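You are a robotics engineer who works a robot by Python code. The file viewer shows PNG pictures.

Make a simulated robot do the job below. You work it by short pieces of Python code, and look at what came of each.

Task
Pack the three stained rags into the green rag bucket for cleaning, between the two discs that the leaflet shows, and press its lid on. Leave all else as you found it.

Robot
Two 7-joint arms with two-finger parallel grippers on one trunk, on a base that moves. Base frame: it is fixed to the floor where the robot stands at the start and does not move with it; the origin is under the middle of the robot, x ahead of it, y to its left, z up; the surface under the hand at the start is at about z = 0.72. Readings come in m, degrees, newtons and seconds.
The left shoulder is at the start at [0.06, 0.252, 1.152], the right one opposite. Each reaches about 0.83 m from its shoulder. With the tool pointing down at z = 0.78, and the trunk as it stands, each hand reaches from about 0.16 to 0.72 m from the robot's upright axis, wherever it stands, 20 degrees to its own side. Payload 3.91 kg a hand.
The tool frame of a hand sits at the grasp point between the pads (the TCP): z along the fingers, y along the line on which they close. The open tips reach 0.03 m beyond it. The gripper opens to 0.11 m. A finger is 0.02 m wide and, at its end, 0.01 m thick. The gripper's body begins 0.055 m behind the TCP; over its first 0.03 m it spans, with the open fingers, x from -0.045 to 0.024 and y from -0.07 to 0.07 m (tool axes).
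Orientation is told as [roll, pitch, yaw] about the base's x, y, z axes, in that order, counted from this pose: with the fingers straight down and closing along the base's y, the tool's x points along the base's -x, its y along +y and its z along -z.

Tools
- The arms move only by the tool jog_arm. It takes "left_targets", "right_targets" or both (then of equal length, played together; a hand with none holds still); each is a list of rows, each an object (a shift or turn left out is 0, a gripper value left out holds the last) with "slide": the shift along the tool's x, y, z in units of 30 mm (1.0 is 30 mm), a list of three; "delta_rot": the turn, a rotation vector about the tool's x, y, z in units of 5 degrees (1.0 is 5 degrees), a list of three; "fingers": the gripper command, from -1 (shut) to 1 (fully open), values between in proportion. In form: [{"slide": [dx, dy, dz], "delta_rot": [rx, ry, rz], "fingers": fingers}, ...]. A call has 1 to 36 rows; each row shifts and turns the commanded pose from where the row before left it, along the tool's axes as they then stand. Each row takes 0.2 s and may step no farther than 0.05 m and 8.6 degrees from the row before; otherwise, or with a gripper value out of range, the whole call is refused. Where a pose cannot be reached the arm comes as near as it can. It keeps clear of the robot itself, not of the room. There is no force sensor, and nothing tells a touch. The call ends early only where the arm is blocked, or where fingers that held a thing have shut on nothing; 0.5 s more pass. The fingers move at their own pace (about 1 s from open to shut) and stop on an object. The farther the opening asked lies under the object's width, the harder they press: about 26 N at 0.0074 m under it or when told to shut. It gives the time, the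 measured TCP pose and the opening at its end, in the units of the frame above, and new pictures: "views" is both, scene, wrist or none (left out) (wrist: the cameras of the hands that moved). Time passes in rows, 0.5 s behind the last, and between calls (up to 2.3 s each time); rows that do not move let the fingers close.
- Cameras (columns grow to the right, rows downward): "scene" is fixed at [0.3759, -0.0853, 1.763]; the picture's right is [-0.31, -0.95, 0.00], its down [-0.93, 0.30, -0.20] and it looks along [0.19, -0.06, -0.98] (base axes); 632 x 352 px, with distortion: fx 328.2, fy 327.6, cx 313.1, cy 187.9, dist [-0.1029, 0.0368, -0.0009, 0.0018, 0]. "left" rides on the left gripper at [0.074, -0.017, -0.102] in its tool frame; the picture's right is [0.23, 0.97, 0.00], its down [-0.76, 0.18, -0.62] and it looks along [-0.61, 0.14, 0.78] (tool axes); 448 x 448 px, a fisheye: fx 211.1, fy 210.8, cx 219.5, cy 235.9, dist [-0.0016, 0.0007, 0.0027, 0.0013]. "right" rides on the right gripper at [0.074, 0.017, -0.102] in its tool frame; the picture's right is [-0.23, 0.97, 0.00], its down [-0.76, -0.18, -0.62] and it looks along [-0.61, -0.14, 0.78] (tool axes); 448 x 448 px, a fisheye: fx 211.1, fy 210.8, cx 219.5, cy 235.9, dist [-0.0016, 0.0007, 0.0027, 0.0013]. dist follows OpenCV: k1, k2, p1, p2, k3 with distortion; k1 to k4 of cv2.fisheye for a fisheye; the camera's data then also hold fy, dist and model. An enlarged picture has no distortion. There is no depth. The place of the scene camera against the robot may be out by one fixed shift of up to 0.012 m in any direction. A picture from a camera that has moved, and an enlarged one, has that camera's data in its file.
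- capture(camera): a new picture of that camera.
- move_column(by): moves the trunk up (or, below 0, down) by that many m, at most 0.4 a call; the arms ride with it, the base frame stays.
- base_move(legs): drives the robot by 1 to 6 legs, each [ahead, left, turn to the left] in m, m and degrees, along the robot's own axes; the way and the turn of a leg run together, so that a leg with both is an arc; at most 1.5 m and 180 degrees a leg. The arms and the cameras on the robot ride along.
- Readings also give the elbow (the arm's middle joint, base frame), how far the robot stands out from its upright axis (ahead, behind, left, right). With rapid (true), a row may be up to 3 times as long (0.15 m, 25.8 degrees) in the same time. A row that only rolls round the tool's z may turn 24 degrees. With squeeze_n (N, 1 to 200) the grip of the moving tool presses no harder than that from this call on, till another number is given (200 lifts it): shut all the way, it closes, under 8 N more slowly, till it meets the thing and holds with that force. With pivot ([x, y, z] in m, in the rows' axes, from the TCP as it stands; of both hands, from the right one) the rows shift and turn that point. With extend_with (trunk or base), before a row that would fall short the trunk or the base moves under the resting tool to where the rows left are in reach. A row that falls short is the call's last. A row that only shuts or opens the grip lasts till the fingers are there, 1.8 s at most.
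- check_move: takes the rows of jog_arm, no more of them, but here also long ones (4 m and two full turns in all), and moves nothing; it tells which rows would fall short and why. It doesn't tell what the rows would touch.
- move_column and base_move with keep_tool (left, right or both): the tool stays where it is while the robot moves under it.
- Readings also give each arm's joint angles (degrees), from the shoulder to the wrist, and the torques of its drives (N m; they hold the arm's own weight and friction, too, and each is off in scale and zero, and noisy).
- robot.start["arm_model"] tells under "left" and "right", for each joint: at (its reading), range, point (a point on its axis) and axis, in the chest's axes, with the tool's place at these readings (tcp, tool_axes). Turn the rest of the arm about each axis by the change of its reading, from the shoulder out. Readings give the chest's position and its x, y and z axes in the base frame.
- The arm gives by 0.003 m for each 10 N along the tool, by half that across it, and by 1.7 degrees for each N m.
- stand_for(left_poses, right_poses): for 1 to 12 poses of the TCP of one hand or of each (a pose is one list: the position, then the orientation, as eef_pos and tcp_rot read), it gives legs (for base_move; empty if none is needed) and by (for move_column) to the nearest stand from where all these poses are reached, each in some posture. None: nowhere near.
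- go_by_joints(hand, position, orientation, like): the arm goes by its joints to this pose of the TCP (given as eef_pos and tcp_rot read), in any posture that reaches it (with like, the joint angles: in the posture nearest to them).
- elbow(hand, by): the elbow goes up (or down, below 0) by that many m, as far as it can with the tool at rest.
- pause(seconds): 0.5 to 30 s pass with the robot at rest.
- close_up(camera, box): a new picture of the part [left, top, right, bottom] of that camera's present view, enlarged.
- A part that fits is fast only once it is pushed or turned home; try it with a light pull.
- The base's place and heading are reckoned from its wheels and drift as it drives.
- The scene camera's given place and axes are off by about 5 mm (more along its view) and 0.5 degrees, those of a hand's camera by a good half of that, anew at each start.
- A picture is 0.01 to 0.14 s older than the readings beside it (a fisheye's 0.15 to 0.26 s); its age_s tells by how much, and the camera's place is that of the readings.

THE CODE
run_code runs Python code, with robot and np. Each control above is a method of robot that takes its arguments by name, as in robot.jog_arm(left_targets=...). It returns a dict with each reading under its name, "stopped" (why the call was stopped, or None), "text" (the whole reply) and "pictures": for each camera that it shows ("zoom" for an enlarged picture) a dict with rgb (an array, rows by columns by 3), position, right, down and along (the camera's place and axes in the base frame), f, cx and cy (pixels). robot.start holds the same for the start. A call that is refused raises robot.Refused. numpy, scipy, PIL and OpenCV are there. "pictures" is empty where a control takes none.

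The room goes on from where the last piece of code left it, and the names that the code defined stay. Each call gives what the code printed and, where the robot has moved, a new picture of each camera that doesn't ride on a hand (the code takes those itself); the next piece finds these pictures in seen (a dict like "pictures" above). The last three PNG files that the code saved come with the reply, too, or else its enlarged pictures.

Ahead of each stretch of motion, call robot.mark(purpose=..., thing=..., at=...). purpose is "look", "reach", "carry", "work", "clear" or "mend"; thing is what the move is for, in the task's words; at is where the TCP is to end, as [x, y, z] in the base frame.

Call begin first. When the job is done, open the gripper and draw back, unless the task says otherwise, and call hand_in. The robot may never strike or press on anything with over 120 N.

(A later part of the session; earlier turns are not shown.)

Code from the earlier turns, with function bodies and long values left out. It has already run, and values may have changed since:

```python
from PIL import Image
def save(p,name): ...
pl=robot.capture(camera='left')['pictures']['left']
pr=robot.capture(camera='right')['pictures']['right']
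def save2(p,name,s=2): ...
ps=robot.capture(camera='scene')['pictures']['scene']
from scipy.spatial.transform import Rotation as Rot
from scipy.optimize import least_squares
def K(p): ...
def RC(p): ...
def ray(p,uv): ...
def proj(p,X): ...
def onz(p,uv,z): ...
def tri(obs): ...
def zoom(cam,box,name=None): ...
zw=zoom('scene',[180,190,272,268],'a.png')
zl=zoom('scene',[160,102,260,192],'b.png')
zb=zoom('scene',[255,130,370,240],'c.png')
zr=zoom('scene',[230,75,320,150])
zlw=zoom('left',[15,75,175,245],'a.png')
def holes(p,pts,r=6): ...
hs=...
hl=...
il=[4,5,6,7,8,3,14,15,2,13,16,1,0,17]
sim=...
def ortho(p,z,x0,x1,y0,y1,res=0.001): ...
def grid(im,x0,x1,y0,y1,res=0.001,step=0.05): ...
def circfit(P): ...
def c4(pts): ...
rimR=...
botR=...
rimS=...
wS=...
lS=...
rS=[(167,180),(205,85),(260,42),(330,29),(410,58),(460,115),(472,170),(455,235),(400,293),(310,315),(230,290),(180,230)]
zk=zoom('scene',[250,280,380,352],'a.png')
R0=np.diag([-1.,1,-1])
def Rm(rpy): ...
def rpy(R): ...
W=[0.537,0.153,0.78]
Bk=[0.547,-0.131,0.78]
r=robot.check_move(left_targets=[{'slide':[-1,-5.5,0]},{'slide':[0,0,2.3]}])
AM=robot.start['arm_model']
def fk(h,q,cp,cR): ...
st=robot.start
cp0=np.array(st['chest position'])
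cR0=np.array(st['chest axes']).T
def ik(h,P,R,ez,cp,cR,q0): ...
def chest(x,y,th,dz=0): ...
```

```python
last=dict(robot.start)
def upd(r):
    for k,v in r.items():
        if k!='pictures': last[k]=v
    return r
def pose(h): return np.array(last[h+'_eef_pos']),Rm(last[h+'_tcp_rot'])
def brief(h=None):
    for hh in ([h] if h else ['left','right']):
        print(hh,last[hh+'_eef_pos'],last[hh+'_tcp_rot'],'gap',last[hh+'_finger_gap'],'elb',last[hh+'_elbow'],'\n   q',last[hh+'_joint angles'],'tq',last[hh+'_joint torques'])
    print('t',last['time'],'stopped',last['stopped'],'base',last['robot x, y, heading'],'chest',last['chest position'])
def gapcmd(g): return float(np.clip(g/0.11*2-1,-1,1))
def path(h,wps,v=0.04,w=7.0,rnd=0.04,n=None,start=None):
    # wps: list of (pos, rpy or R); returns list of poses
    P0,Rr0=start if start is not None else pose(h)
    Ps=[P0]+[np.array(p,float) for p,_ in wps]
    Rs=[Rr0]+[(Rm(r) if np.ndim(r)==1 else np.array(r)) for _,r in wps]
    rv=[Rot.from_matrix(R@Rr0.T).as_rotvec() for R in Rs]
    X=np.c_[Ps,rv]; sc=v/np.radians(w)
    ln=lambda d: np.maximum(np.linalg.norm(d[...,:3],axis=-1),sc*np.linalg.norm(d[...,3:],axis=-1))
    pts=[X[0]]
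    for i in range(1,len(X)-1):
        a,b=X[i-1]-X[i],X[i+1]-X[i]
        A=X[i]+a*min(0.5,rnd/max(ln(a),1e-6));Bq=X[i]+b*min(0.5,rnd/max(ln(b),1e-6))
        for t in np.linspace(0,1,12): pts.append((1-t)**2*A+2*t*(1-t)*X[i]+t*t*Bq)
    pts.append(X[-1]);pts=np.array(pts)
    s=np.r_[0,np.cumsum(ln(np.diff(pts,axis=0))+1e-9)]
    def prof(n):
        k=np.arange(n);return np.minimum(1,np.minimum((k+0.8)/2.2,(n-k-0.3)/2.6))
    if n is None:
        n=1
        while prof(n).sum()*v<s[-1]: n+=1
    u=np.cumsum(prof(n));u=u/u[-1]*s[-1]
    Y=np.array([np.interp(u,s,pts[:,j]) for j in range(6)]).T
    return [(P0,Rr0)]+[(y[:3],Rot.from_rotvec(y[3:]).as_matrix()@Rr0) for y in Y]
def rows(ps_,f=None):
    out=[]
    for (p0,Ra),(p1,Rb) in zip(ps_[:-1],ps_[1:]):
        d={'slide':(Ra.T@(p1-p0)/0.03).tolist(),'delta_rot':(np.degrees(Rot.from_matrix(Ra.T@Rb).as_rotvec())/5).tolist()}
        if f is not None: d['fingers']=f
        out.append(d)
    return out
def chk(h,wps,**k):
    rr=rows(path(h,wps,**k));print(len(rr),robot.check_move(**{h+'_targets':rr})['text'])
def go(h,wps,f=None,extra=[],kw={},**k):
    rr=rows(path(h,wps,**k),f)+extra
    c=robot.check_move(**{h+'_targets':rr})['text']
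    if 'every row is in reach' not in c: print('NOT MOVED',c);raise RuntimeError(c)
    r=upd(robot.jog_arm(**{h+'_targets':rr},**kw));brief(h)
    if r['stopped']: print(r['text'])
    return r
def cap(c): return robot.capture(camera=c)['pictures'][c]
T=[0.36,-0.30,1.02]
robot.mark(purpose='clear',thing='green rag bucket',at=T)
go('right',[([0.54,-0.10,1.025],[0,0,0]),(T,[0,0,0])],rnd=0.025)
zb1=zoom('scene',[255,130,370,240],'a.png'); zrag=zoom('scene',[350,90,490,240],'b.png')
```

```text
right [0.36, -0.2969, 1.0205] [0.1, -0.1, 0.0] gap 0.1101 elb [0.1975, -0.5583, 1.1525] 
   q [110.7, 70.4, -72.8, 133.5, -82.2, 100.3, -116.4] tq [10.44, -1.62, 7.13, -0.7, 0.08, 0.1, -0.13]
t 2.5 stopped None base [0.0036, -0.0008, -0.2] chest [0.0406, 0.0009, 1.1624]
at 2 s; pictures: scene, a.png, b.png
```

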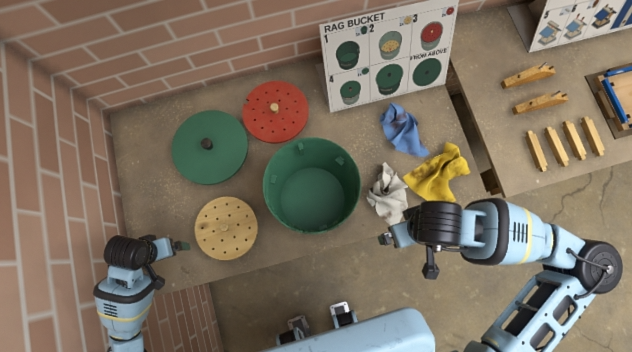

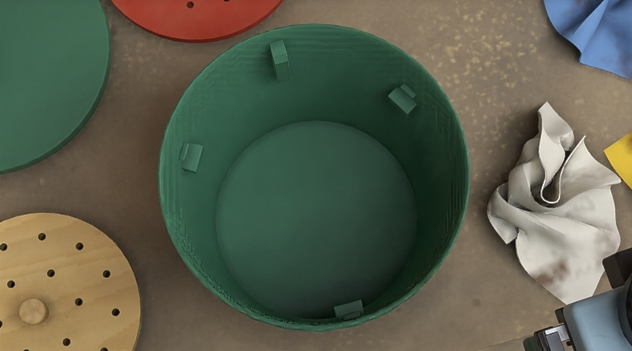

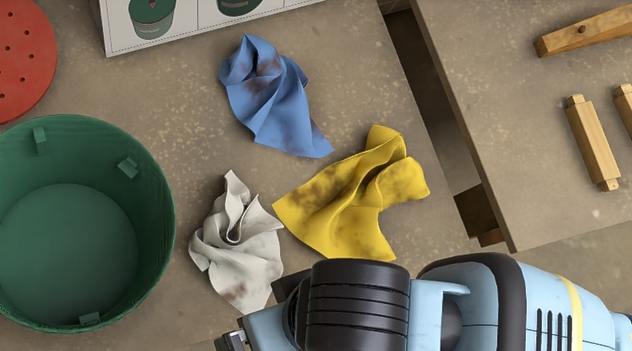

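```python
def gam(p,name,s=2,g=0.6,box=None):
    im=np.asarray(p['rgb']).astype(float)
    if box: im=im[box[1]:box[3],box[0]:box[2]]
    im=Image.fromarray((255*(im/255)**g).astype(np.uint8));im.resize((im.width*s,im.height*s),Image.BICUBIC).save(name)
def un(pts,s=2,box=(0,0)): return (np.array(pts,float)+0.5)/s-0.5+np.array(box[:2])
zb2=zoom('scene',[262,133,362,190]);gam(zb2,'a.png')
zb3=zoom('scene',[262,180,362,237]);gam(zb3,'b.png')
pr1=cap('right');gam(pr1,'c.png',2,0.8); ps1=cap('scene')
```

```text
at 2 s; pictures: a.png, b.png, c.png
```

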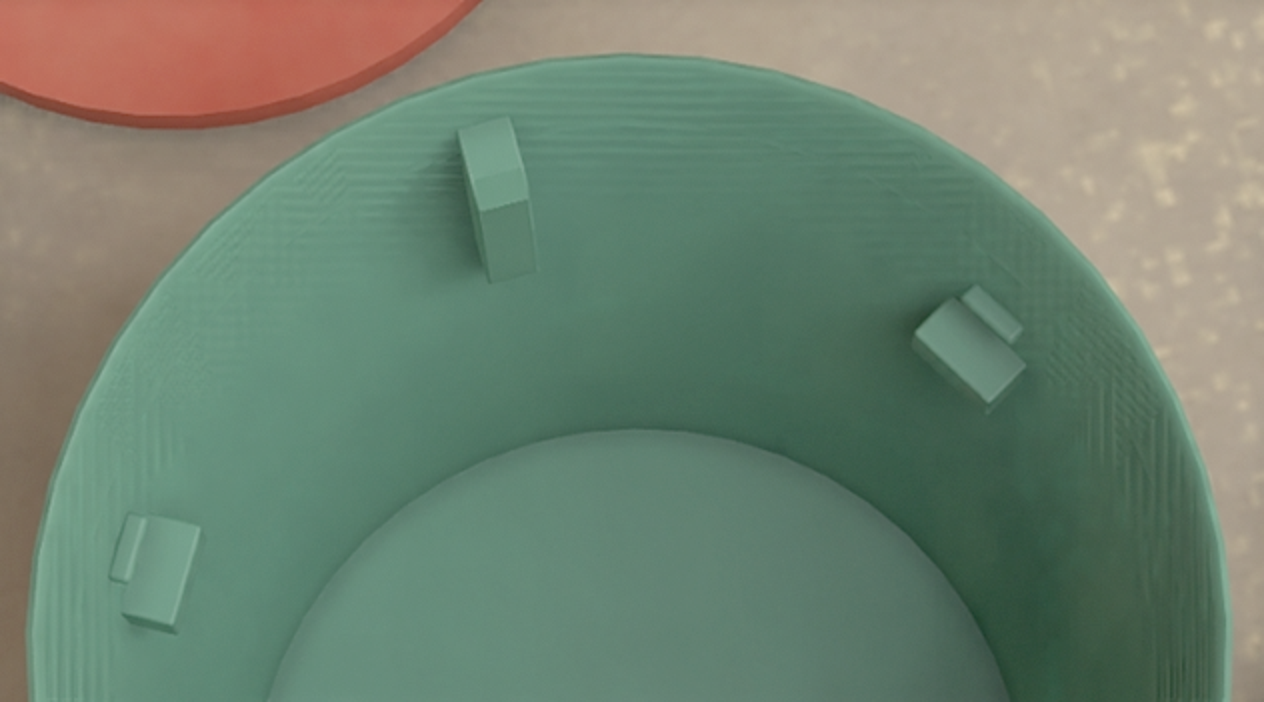

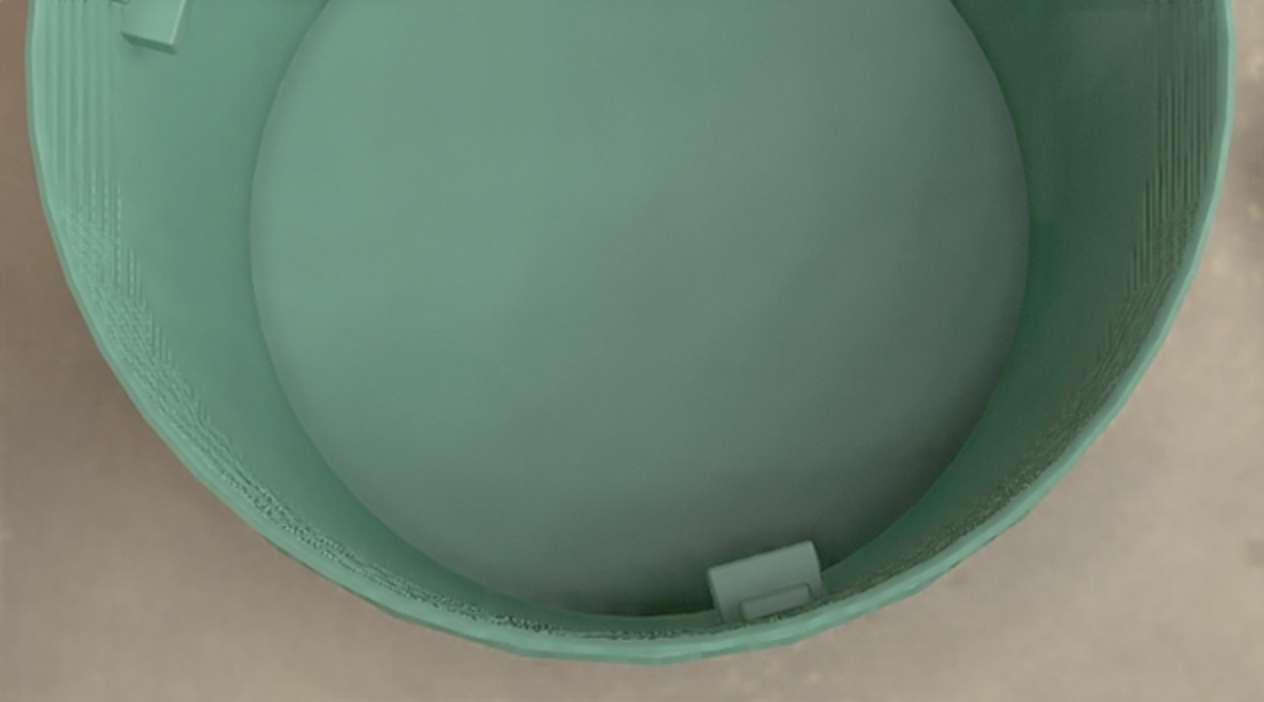

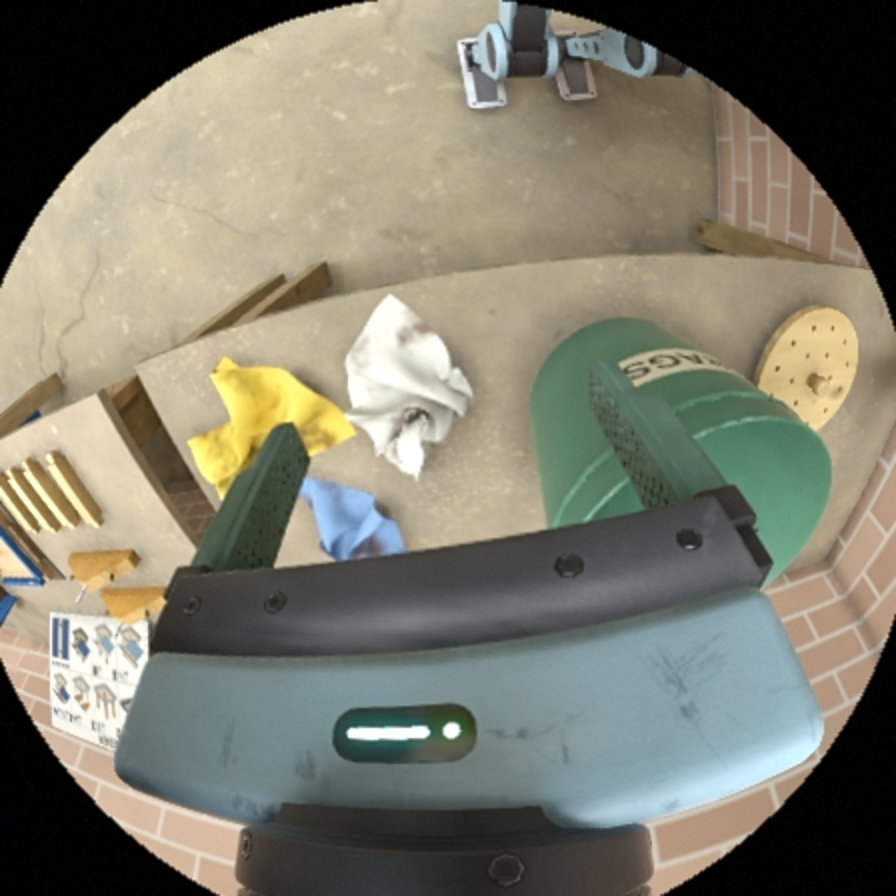

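```python
rim2=un([(630,53),(800,79),(960,151),(1100,277),(1195,440),(1232,620),(460,77),(300,151),(160,286),(65,445),(27,620)])
rim3=un([(47,210),(140,413),(280,550),(520,656),(650,665),(800,641),(1030,514),(1120,415),(1205,250)])
bot2=un([(640,429),(800,463),(930,560),(1005,690),(480,460),(350,555),(272,690)])
bot3=un([(250,225),(280,380),(380,533),(500,595),(640,616),(920,498),(1000,375),(1029,230)])
for z in (0.94,0.945,0.95): print(z,circfit(np.r_[onz(zb2,rim2,z),onz(zb3,rim3,z)]))
for z in (0.72,0.725): print(z,circfit(np.r_[onz(zb2,bot2,z),onz(zb3,bot3,z)]))
print('lug',tri([(zb3,un([(708,570)])[0]),(pr,c4([(559,205)])[0])]),tri([(zb3,un([(812,541)])[0]),(pr,c4([(460,236)])[0])]))
print('bead',tri([(zb3,un([(741,601)])[0]),(pr,c4([(518,168)])[0])]),tri([(zb3,un([(808,584)])[0]),(pr,c4([(447,190)])[0])]))
for z in (0.87,0.88,0.89):
    L=np.r_[onz(zb2,un([(201,526),(173,627),(914,335),(988,403)]),z),onz(zb3,un([(708,570),(812,541)]),z)]
    M=(L[0::2]+L[1::2])/2;c,_=circfit(M);print(z,c,M.mean(0),np.degrees(np.arctan2(*(M[:,:2]-c[:2]).T[::-1])))
for z in (0.91,0.92,0.93):
    Kk=onz(zb2,un([(457,131),(510,117),(470,181),(523,168),(480,210),(528,199),(490,282),(537,271)]),z)
    c=np.array([0.5455,-0.137]);M=(Kk[0::2]+Kk[1::2])[:,:2]/2-c
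    print(z,np.linalg.norm(M,axis=1),np.degrees(np.arctan2(M[:,1],M[:,0])),np.linalg.norm(Kk[0::2]-Kk[1::2],axis=1))
zr2=zoom('scene',[238,78,312,146]);gam(zr2,'a.png',2,0.8)
zr3=zoom('scene',[238,88,278,112]);gam(zr3,'b.png',2,0.8)
```

```text
0.94 (array([ 0.547 , -0.1369,  0.1269]), 0.0006274274166838677)
0.945 (array([ 0.546 , -0.1366,  0.1261]), 0.0006236155854768172)
0.95 (array([ 0.5449, -0.1363,  0.1253]), 0.0006198037542697464)
0.72 (array([ 0.5471, -0.1379,  0.1026]), 0.0006718065019697478)
0.725 (array([ 0.5463, -0.1377,  0.1021]), 0.0006685859530629036)
lug (array([ 0.4437, -0.1199,  0.8575]), [0.002722603491789476, 0.0027226034917895207]) (array([ 0.4428, -0.1451,  0.8596]), [0.001745051710519104, 0.0017450517105191273])
bead (array([ 0.4335, -0.1237,  0.8755]), [0.0030047911460435346, 0.0030047911460435884]) (array([ 0.4327, -0.1397,  0.8778]), [0.0020425938834820446, 0.002042593883482065])
0.87 [ 0.5488 -0.1376  0.105 ] [ 0.5487 -0.1375  0.87  ] [ 57.8618 -62.1806 177.8162]
0.88 [ 0.5468 -0.137   0.1038] [ 0.5468 -0.137   0.88  ] [ 57.8618 -62.1806 177.8162]
0.89 [ 0.5449 -0.1364  0.1027] [ 0.5449 -0.1364  0.89  ] [ 57.8618 -62.1806 177.8162]
0.91 [0.1282 0.116  0.1088 0.0921] [-2.5761 -2.4666 -2.3649 -0.9312] [0.0123 0.0122 0.011  0.0107]
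0.92 [0.1246 0.1126 0.1055 0.089 ] [-2.3389 -2.202  -2.0806 -0.5621] [0.0121 0.012  0.0108 0.0106]
0.93 [0.1211 0.1092 0.1022 0.086 ] [-2.0878 -1.9211 -1.7779 -0.1665] [0.012  0.0119 0.0107 0.0104]
at 2 s; pictures: a.png, b.png
```

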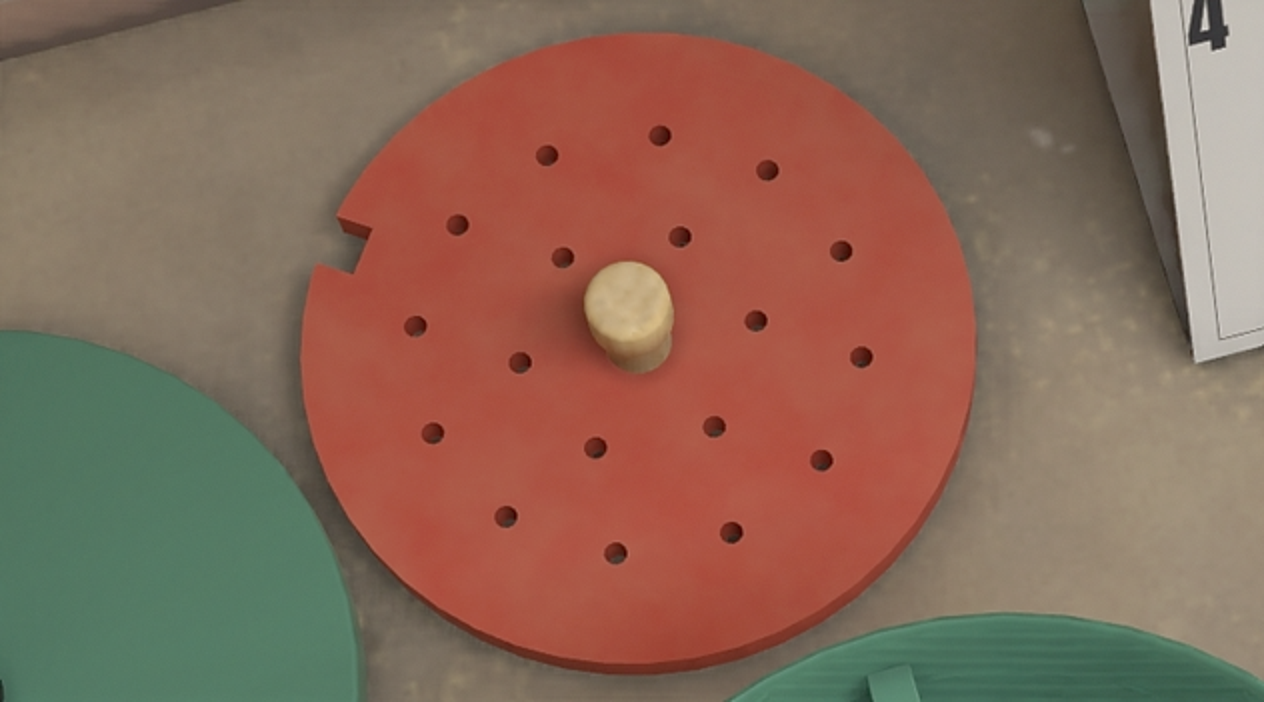

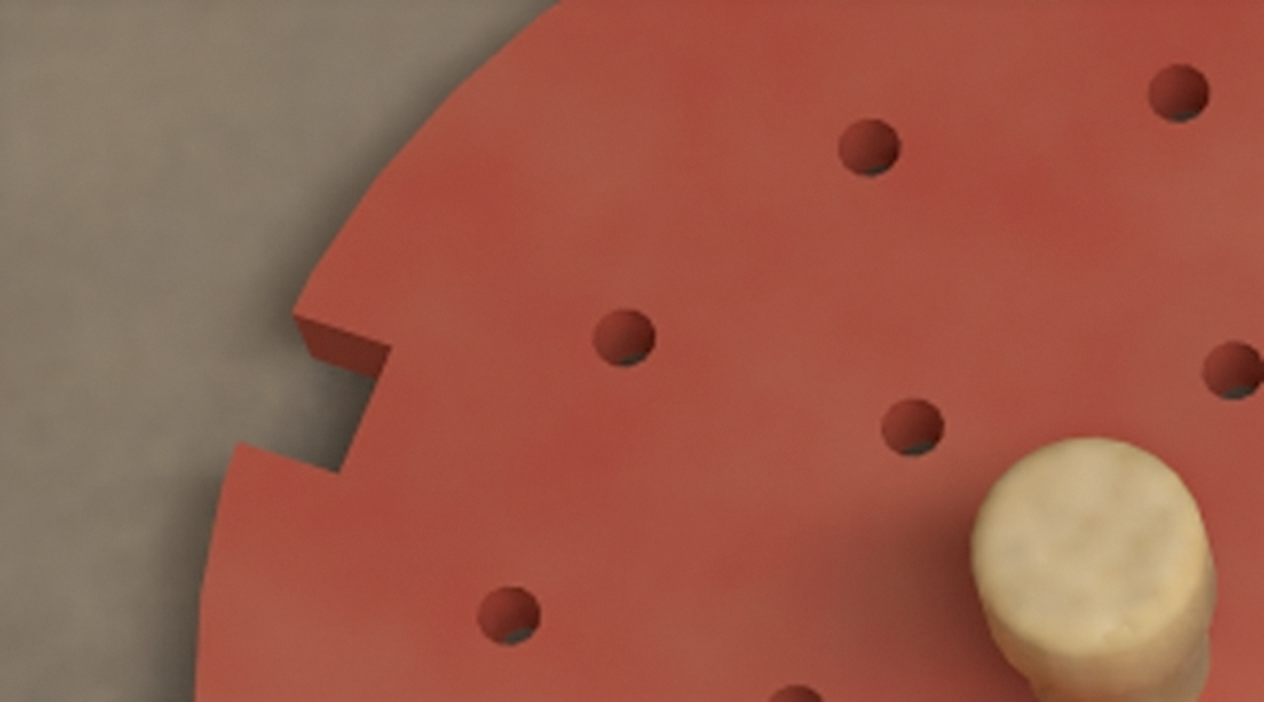

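```python
Bc=[0.547,-0.133]
A_l=[W+[0,0,-20],Bc+[0.78,0,0,-55],Bc+[1.03,0,0,-55]]
A_r=[Bc+[1.15,0,0,45],[0.68,-0.5,0.75,0,0,0],[0.52,-0.58,0.75,0,0,0],[0.47,-0.36,0.75,0,0,0]]
for nm,kw in dict(a=dict(left_poses=A_l),b=dict(right_poses=A_r),c=dict(left_poses=A_l,right_poses=A_r),
  d=dict(left_poses=[[0.87,-0.108,0.765,0,0,0],Bc+[1.03,0,0,-57]]),
  d2=dict(left_poses=[[0.87,-0.108,0.765,0,0,0]]),
  d3=dict(right_poses=[[0.87,-0.108,0.765,0,0,57]]),
  d4=dict(right_poses=[[0.87,-0.108,0.765,0,0,57],Bc+[1.01,0,0,0]],left_poses=[[0.815,0.135,0.78,0,0,0],Bc+[1.03,0,0,-40]]),
  f=dict(left_poses=[[0.87,-0.108,0.765,0,0,0],Bc+[1.03,0,0,-57],[0.815,0.135,0.78,0,0,0]]),
  g=dict(left_poses=A_l+[[0.87,-0.108,0.765,0,0,0],[0.815,0.135,0.78,0,0,0]],right_poses=A_r),
 ).items():
    r=robot.stand_for(**kw); print(nm,r['text'].replace('\n',' '))
print(onz(ps1,[(343,325),(420,308),(262,350)],1.25))
```

```text
a legs: [[0.075, -0.15, 0.0]] by: 0.0
b legs: [[0.15, -0.075, 0.0]] by: -0.1
c legs: [[0.15, -0.075, 0.0]] by: -0.1
d legs: [[0.225, -0.075, 0.0], [0.0, 0.0, -30.0]] by: -0.1
d2 legs: [[0.3, -0.225, 0.0], [0.0, 0.0, -15.0]] by: 0.0
d3 legs: [[0.3, 0.15, 0.0]] by: -0.1
d4 legs: [[0.225, -0.15, 0.0], [0.0, 0.0, 15.0]] by: -0.1
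f legs: [[0.225, -0.075, 0.0], [0.0, 0.0, -30.0]] by: -0.1
g legs: [[0.225, -0.15, 0.0], [0.0, 0.0, -15.0]] by: 0.0
[[ 0.2628 -0.0957  1.25  ]
 [ 0.2491 -0.2146  1.25  ]
 [ 0.2647  0.0305  1.25  ]]
at 2 s; pictures: scene
```

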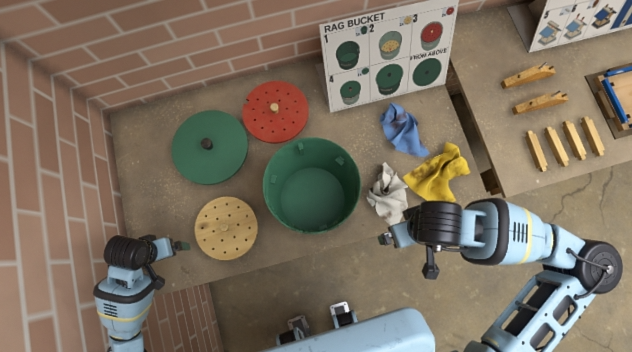

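```python
robot.mark(purpose='reach',thing='wooden disc',at=[0.645,0.17,0.851])
r=upd(robot.base_move(legs=[[0.135,-0.15,0]]));print(r['text'])
pl2=cap('left');pr2=cap('right');gam(pl2,'a.png',2,0.9);gam(pr2,'b.png',2,0.9)
```

```text
time: 4.8
left_eef_pos: [0.6443, 0.1653, 0.8518]
left_tcp_rot: [0.0, 0.0, 0.0]
left_finger_gap: 0.11
left_joint angles: [59.9, 36.4, -26.4, 98.2, 48.4, -112.7, 28.4]
left_joint torques: [11.85, 4.17, 3.85, 3.4, -0.23, -0.25, -0.2]
left_elbow: [0.3793, 0.2838, 0.9396]
right_eef_pos: [0.5008, -0.4534, 1.0204]
right_tcp_rot: [0.0, 0.0, 0.1]
right_finger_gap: 0.1101
right_joint angles: [110.7, 70.2, -72.8, 133.4, -82.2, 100.4, -116.3]
right_joint torques: [10.34, -2.07, 6.65, -0.91, 0.05, -0.01, -0.1]
right_elbow: [0.3392, -0.7078, 1.15]
trunk travel left (down, up): [-0.415, 0.099]
robot x, y, heading: [0.1421, -0.1567, -0.1]
stands out: [0.556, 0.284, 0.518, 0.625]
chest position: [0.1816, -0.1552, 1.162]
chest axes: [[0.9047, 0.0015, -0.426], [-0.0015, 1.0, 0.0003], [0.426, 0.0004, 0.9047]]
at 5 s; pictures: scene, a.png, b.png
```

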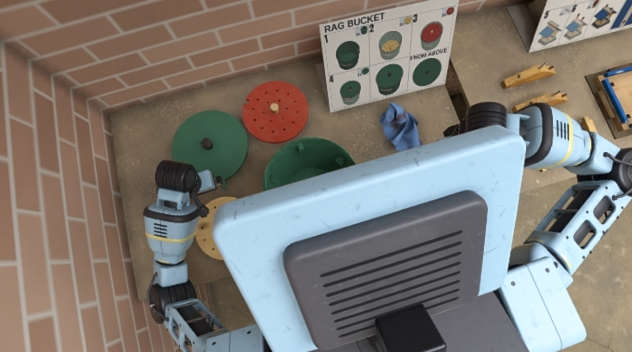

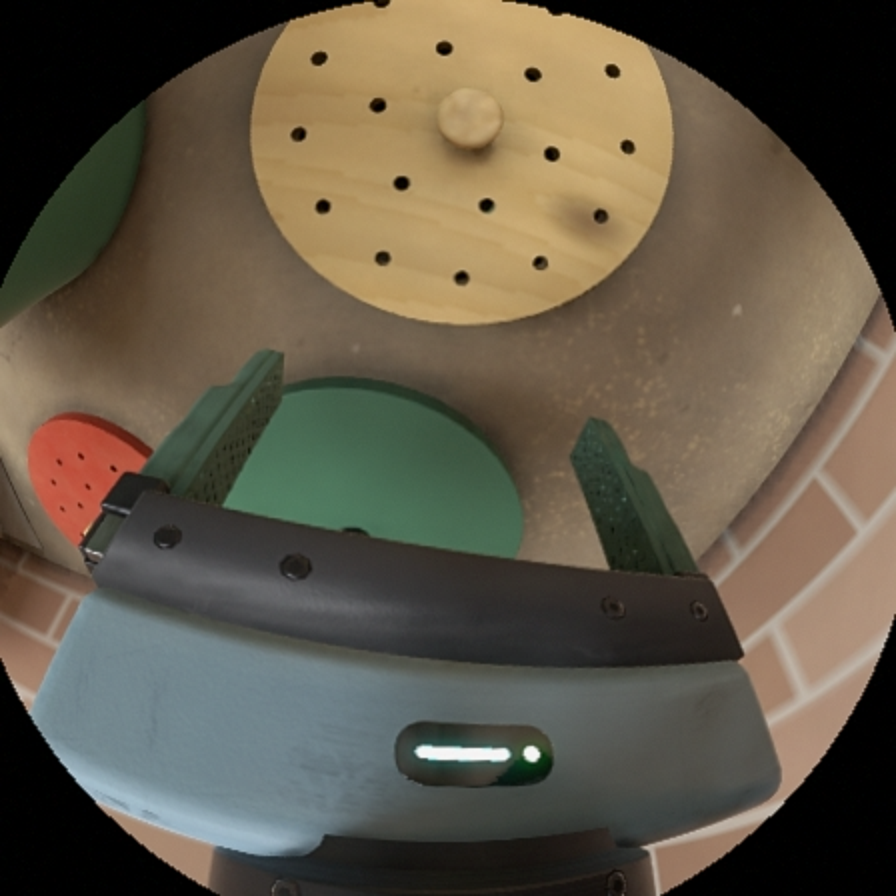

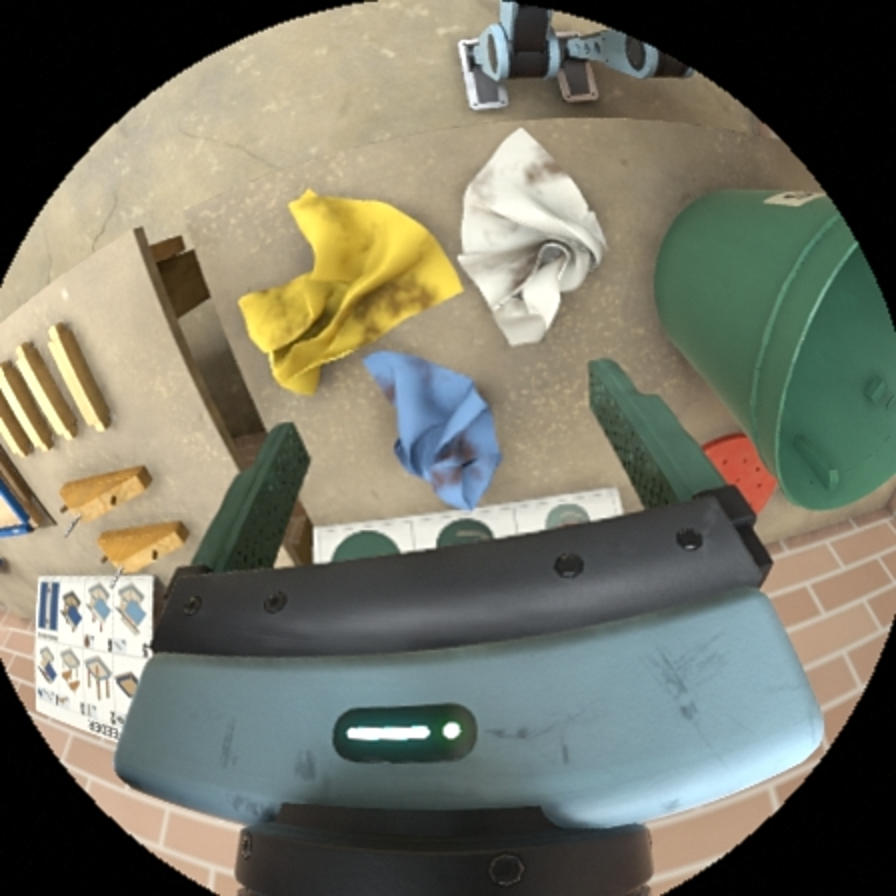

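```python
hl2=holes(pl2,un([(319,58),(444,48),(533,74),(612,71),(378,105),(298,134),(552,154),(627,147),(402,183),(323,206),(487,205),(601,216),(383,258),(461,278),(540,263)]),6)
S=onz(zw,hs,0.746)
L=onz(pl2,hl2,0.746);il2=np.linalg.norm(L[:,None]-S[None],axis=2).argmin(1);print(il2,(L-S[il2]).mean(0))
print(np.degrees(np.arctan2(*(S-S.mean(0))[:,1::-1].T)))
print(np.array([tri([(pl2,hl2[k]),(zlw,hl[il.index(i)])])[0] for k,i in enumerate(il2) if i in il]))
for z in (0.74,0.745,0.75):
    S=onz(zw,hs,z);print(z,S.mean(0),sim(S[il2],onz(pl2,hl2,z)))
print(tri([(zlw,(249,364)),(pl2,un([(470,118)])[0])]))
print('spot',tri([(pl,un([(462.5,425)])[0]),(pl2,un([(737,310)])[0])]))
for h,p in(('left',pl2),('right',pr2)):
    P,R=pose(h)
    F=np.array([[x,y,0.03] for y in(-.055,.055) for x in(-.01,.01)]);print(h,(proj(p,P+F@R.T)+0.5)*2-0.5)
zf=zoom('left',[100,140,340,260]);gam(zf,'a.png',2,0.8)
```

```text
[ 3 14 15  7 13  2 16  8 12  1 17  9  0 11 10] [0.0009 0.0042 0.    ]
[ -17.2276  -47.1921  -77.245  -107.3027 -137.3522 -167.3153  162.7391
  132.822   102.7681   72.5707   42.6903   12.7218  -32.2135  -92.252
 -152.4011  147.7609   87.7611   27.6919]
[[0.5131 0.0793 0.7426]
 [0.4998 0.1341 0.743 ]
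 [0.5016 0.1752 0.7433]
 [0.4842 0.2099 0.7437]
 [0.5345 0.1118 0.7426]
 [0.553  0.0772 0.7421]
 [0.5382 0.194  0.7431]
 [0.5197 0.2281 0.7434]
 [0.5884 0.0956 0.7421]
 [0.5754 0.1742 0.742 ]
 [0.6099 0.1293 0.7423]]
0.74 [0.5377 0.1507 0.74  ] (np.float64(1.0375), np.float64(-0.41), np.complex128(0.5366+0.1536j), np.float64(0.0002))
0.745 [0.5369 0.1495 0.745 ] (np.float64(1.0181), np.float64(-0.41), np.complex128(0.5374+0.1535j), np.float64(0.00019))
0.75 [0.5362 0.1484 0.75  ] (np.float64(0.9985), np.float64(-0.41), np.complex128(0.5382+0.1534j), np.float64(0.00019))
(array([0.5355, 0.1523, 0.7661]), [0.002389133090207435, 0.0023891330902074347])
spot (array([0.5747, 0.3524, 0.7144]), [0.001775900043755451, 0.0017759000437553882])
left [[285.3785 404.2791]
 [287.6121 355.3569]
 [565.4566 458.3204]
 [585.4969 416.8989]]
right [[312.0959 456.8594]
 [292.4639 416.1595]
 [587.1725 403.9853]
 [584.5836 355.8552]]
at 5 s; pictures: a.png
```

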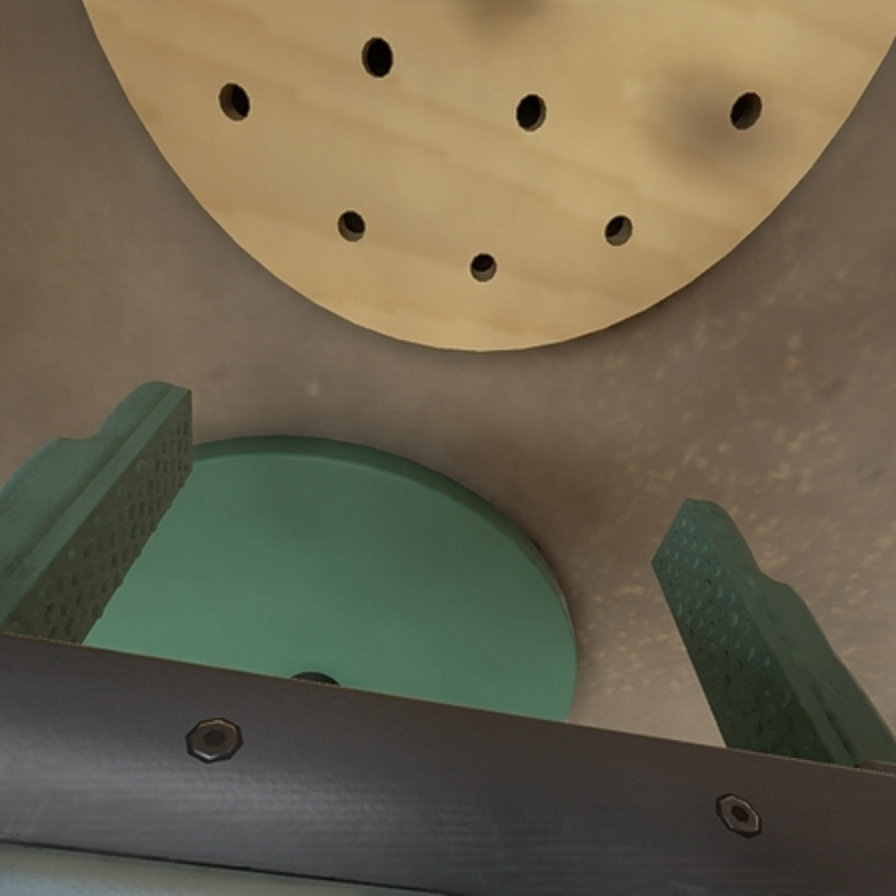

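```python
zfr=zoom('right',[100,140,340,260]);gam(zfr,'a.png',2,0.8)
zrr=zoom('right',[130,70,305,200]);gam(zrr,'b.png',2,0.9)
gam(zrag,'c.png',2,0.9)
```

```text
at 5 s; pictures: a.png, b.png, c.png
```

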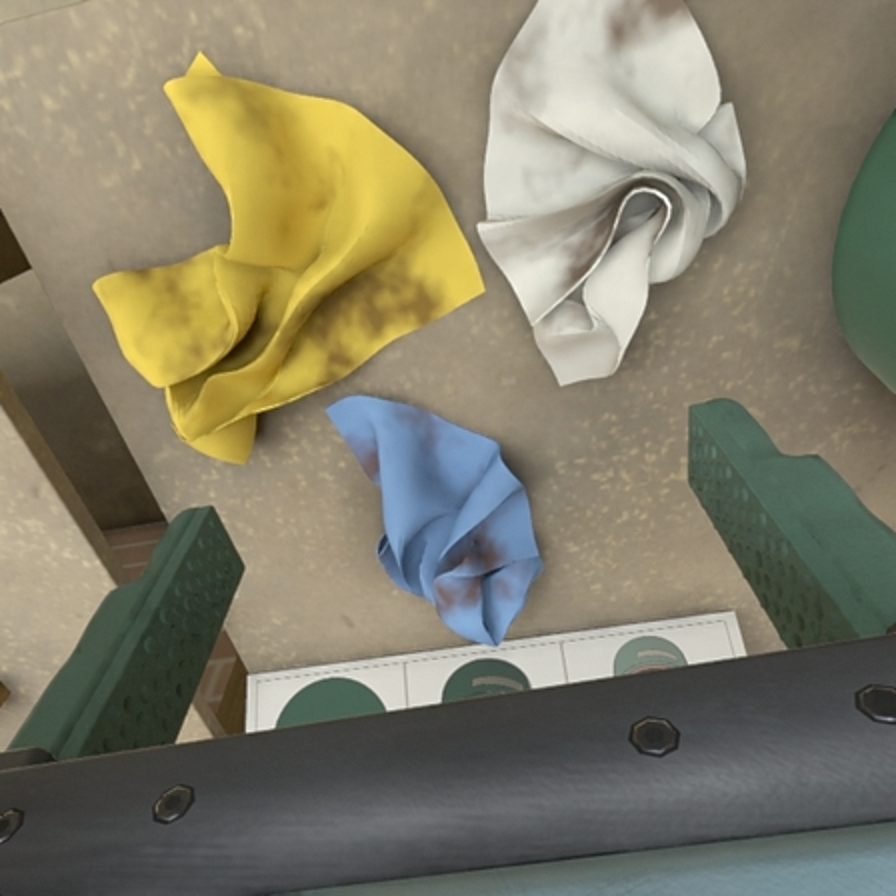

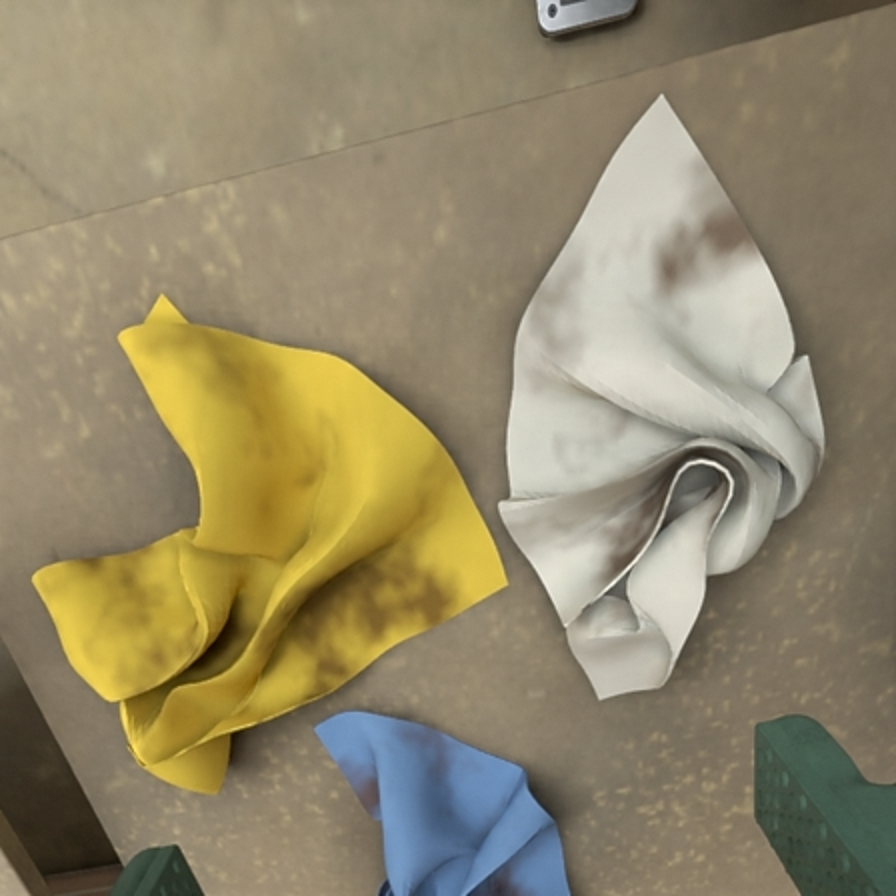

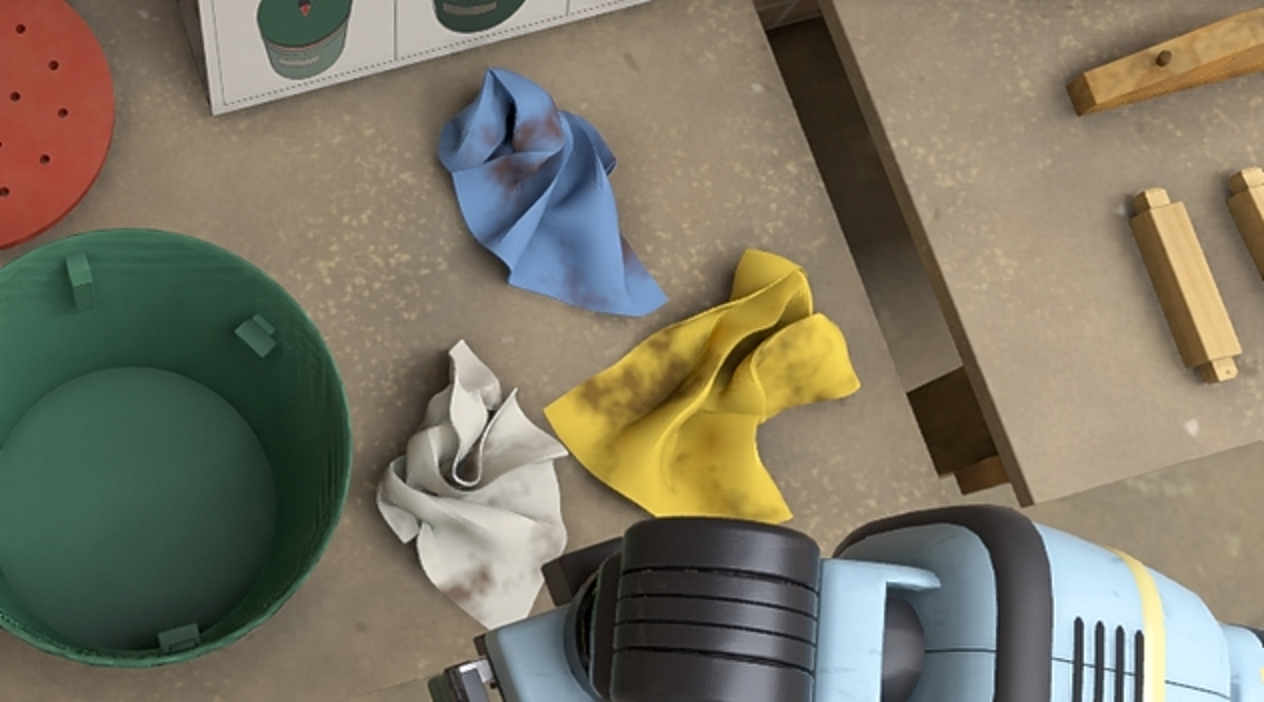

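```python
gam(pr2,'a.png',6,0.7,[320,85,448,265])
gam(pr1,'b.png',6,0.7,[255,145,440,300])
gam(pr1,'c.png',6,0.9,[60,135,245,290])
```

```text
at 5 s; pictures: a.png, b.png, c.png
```

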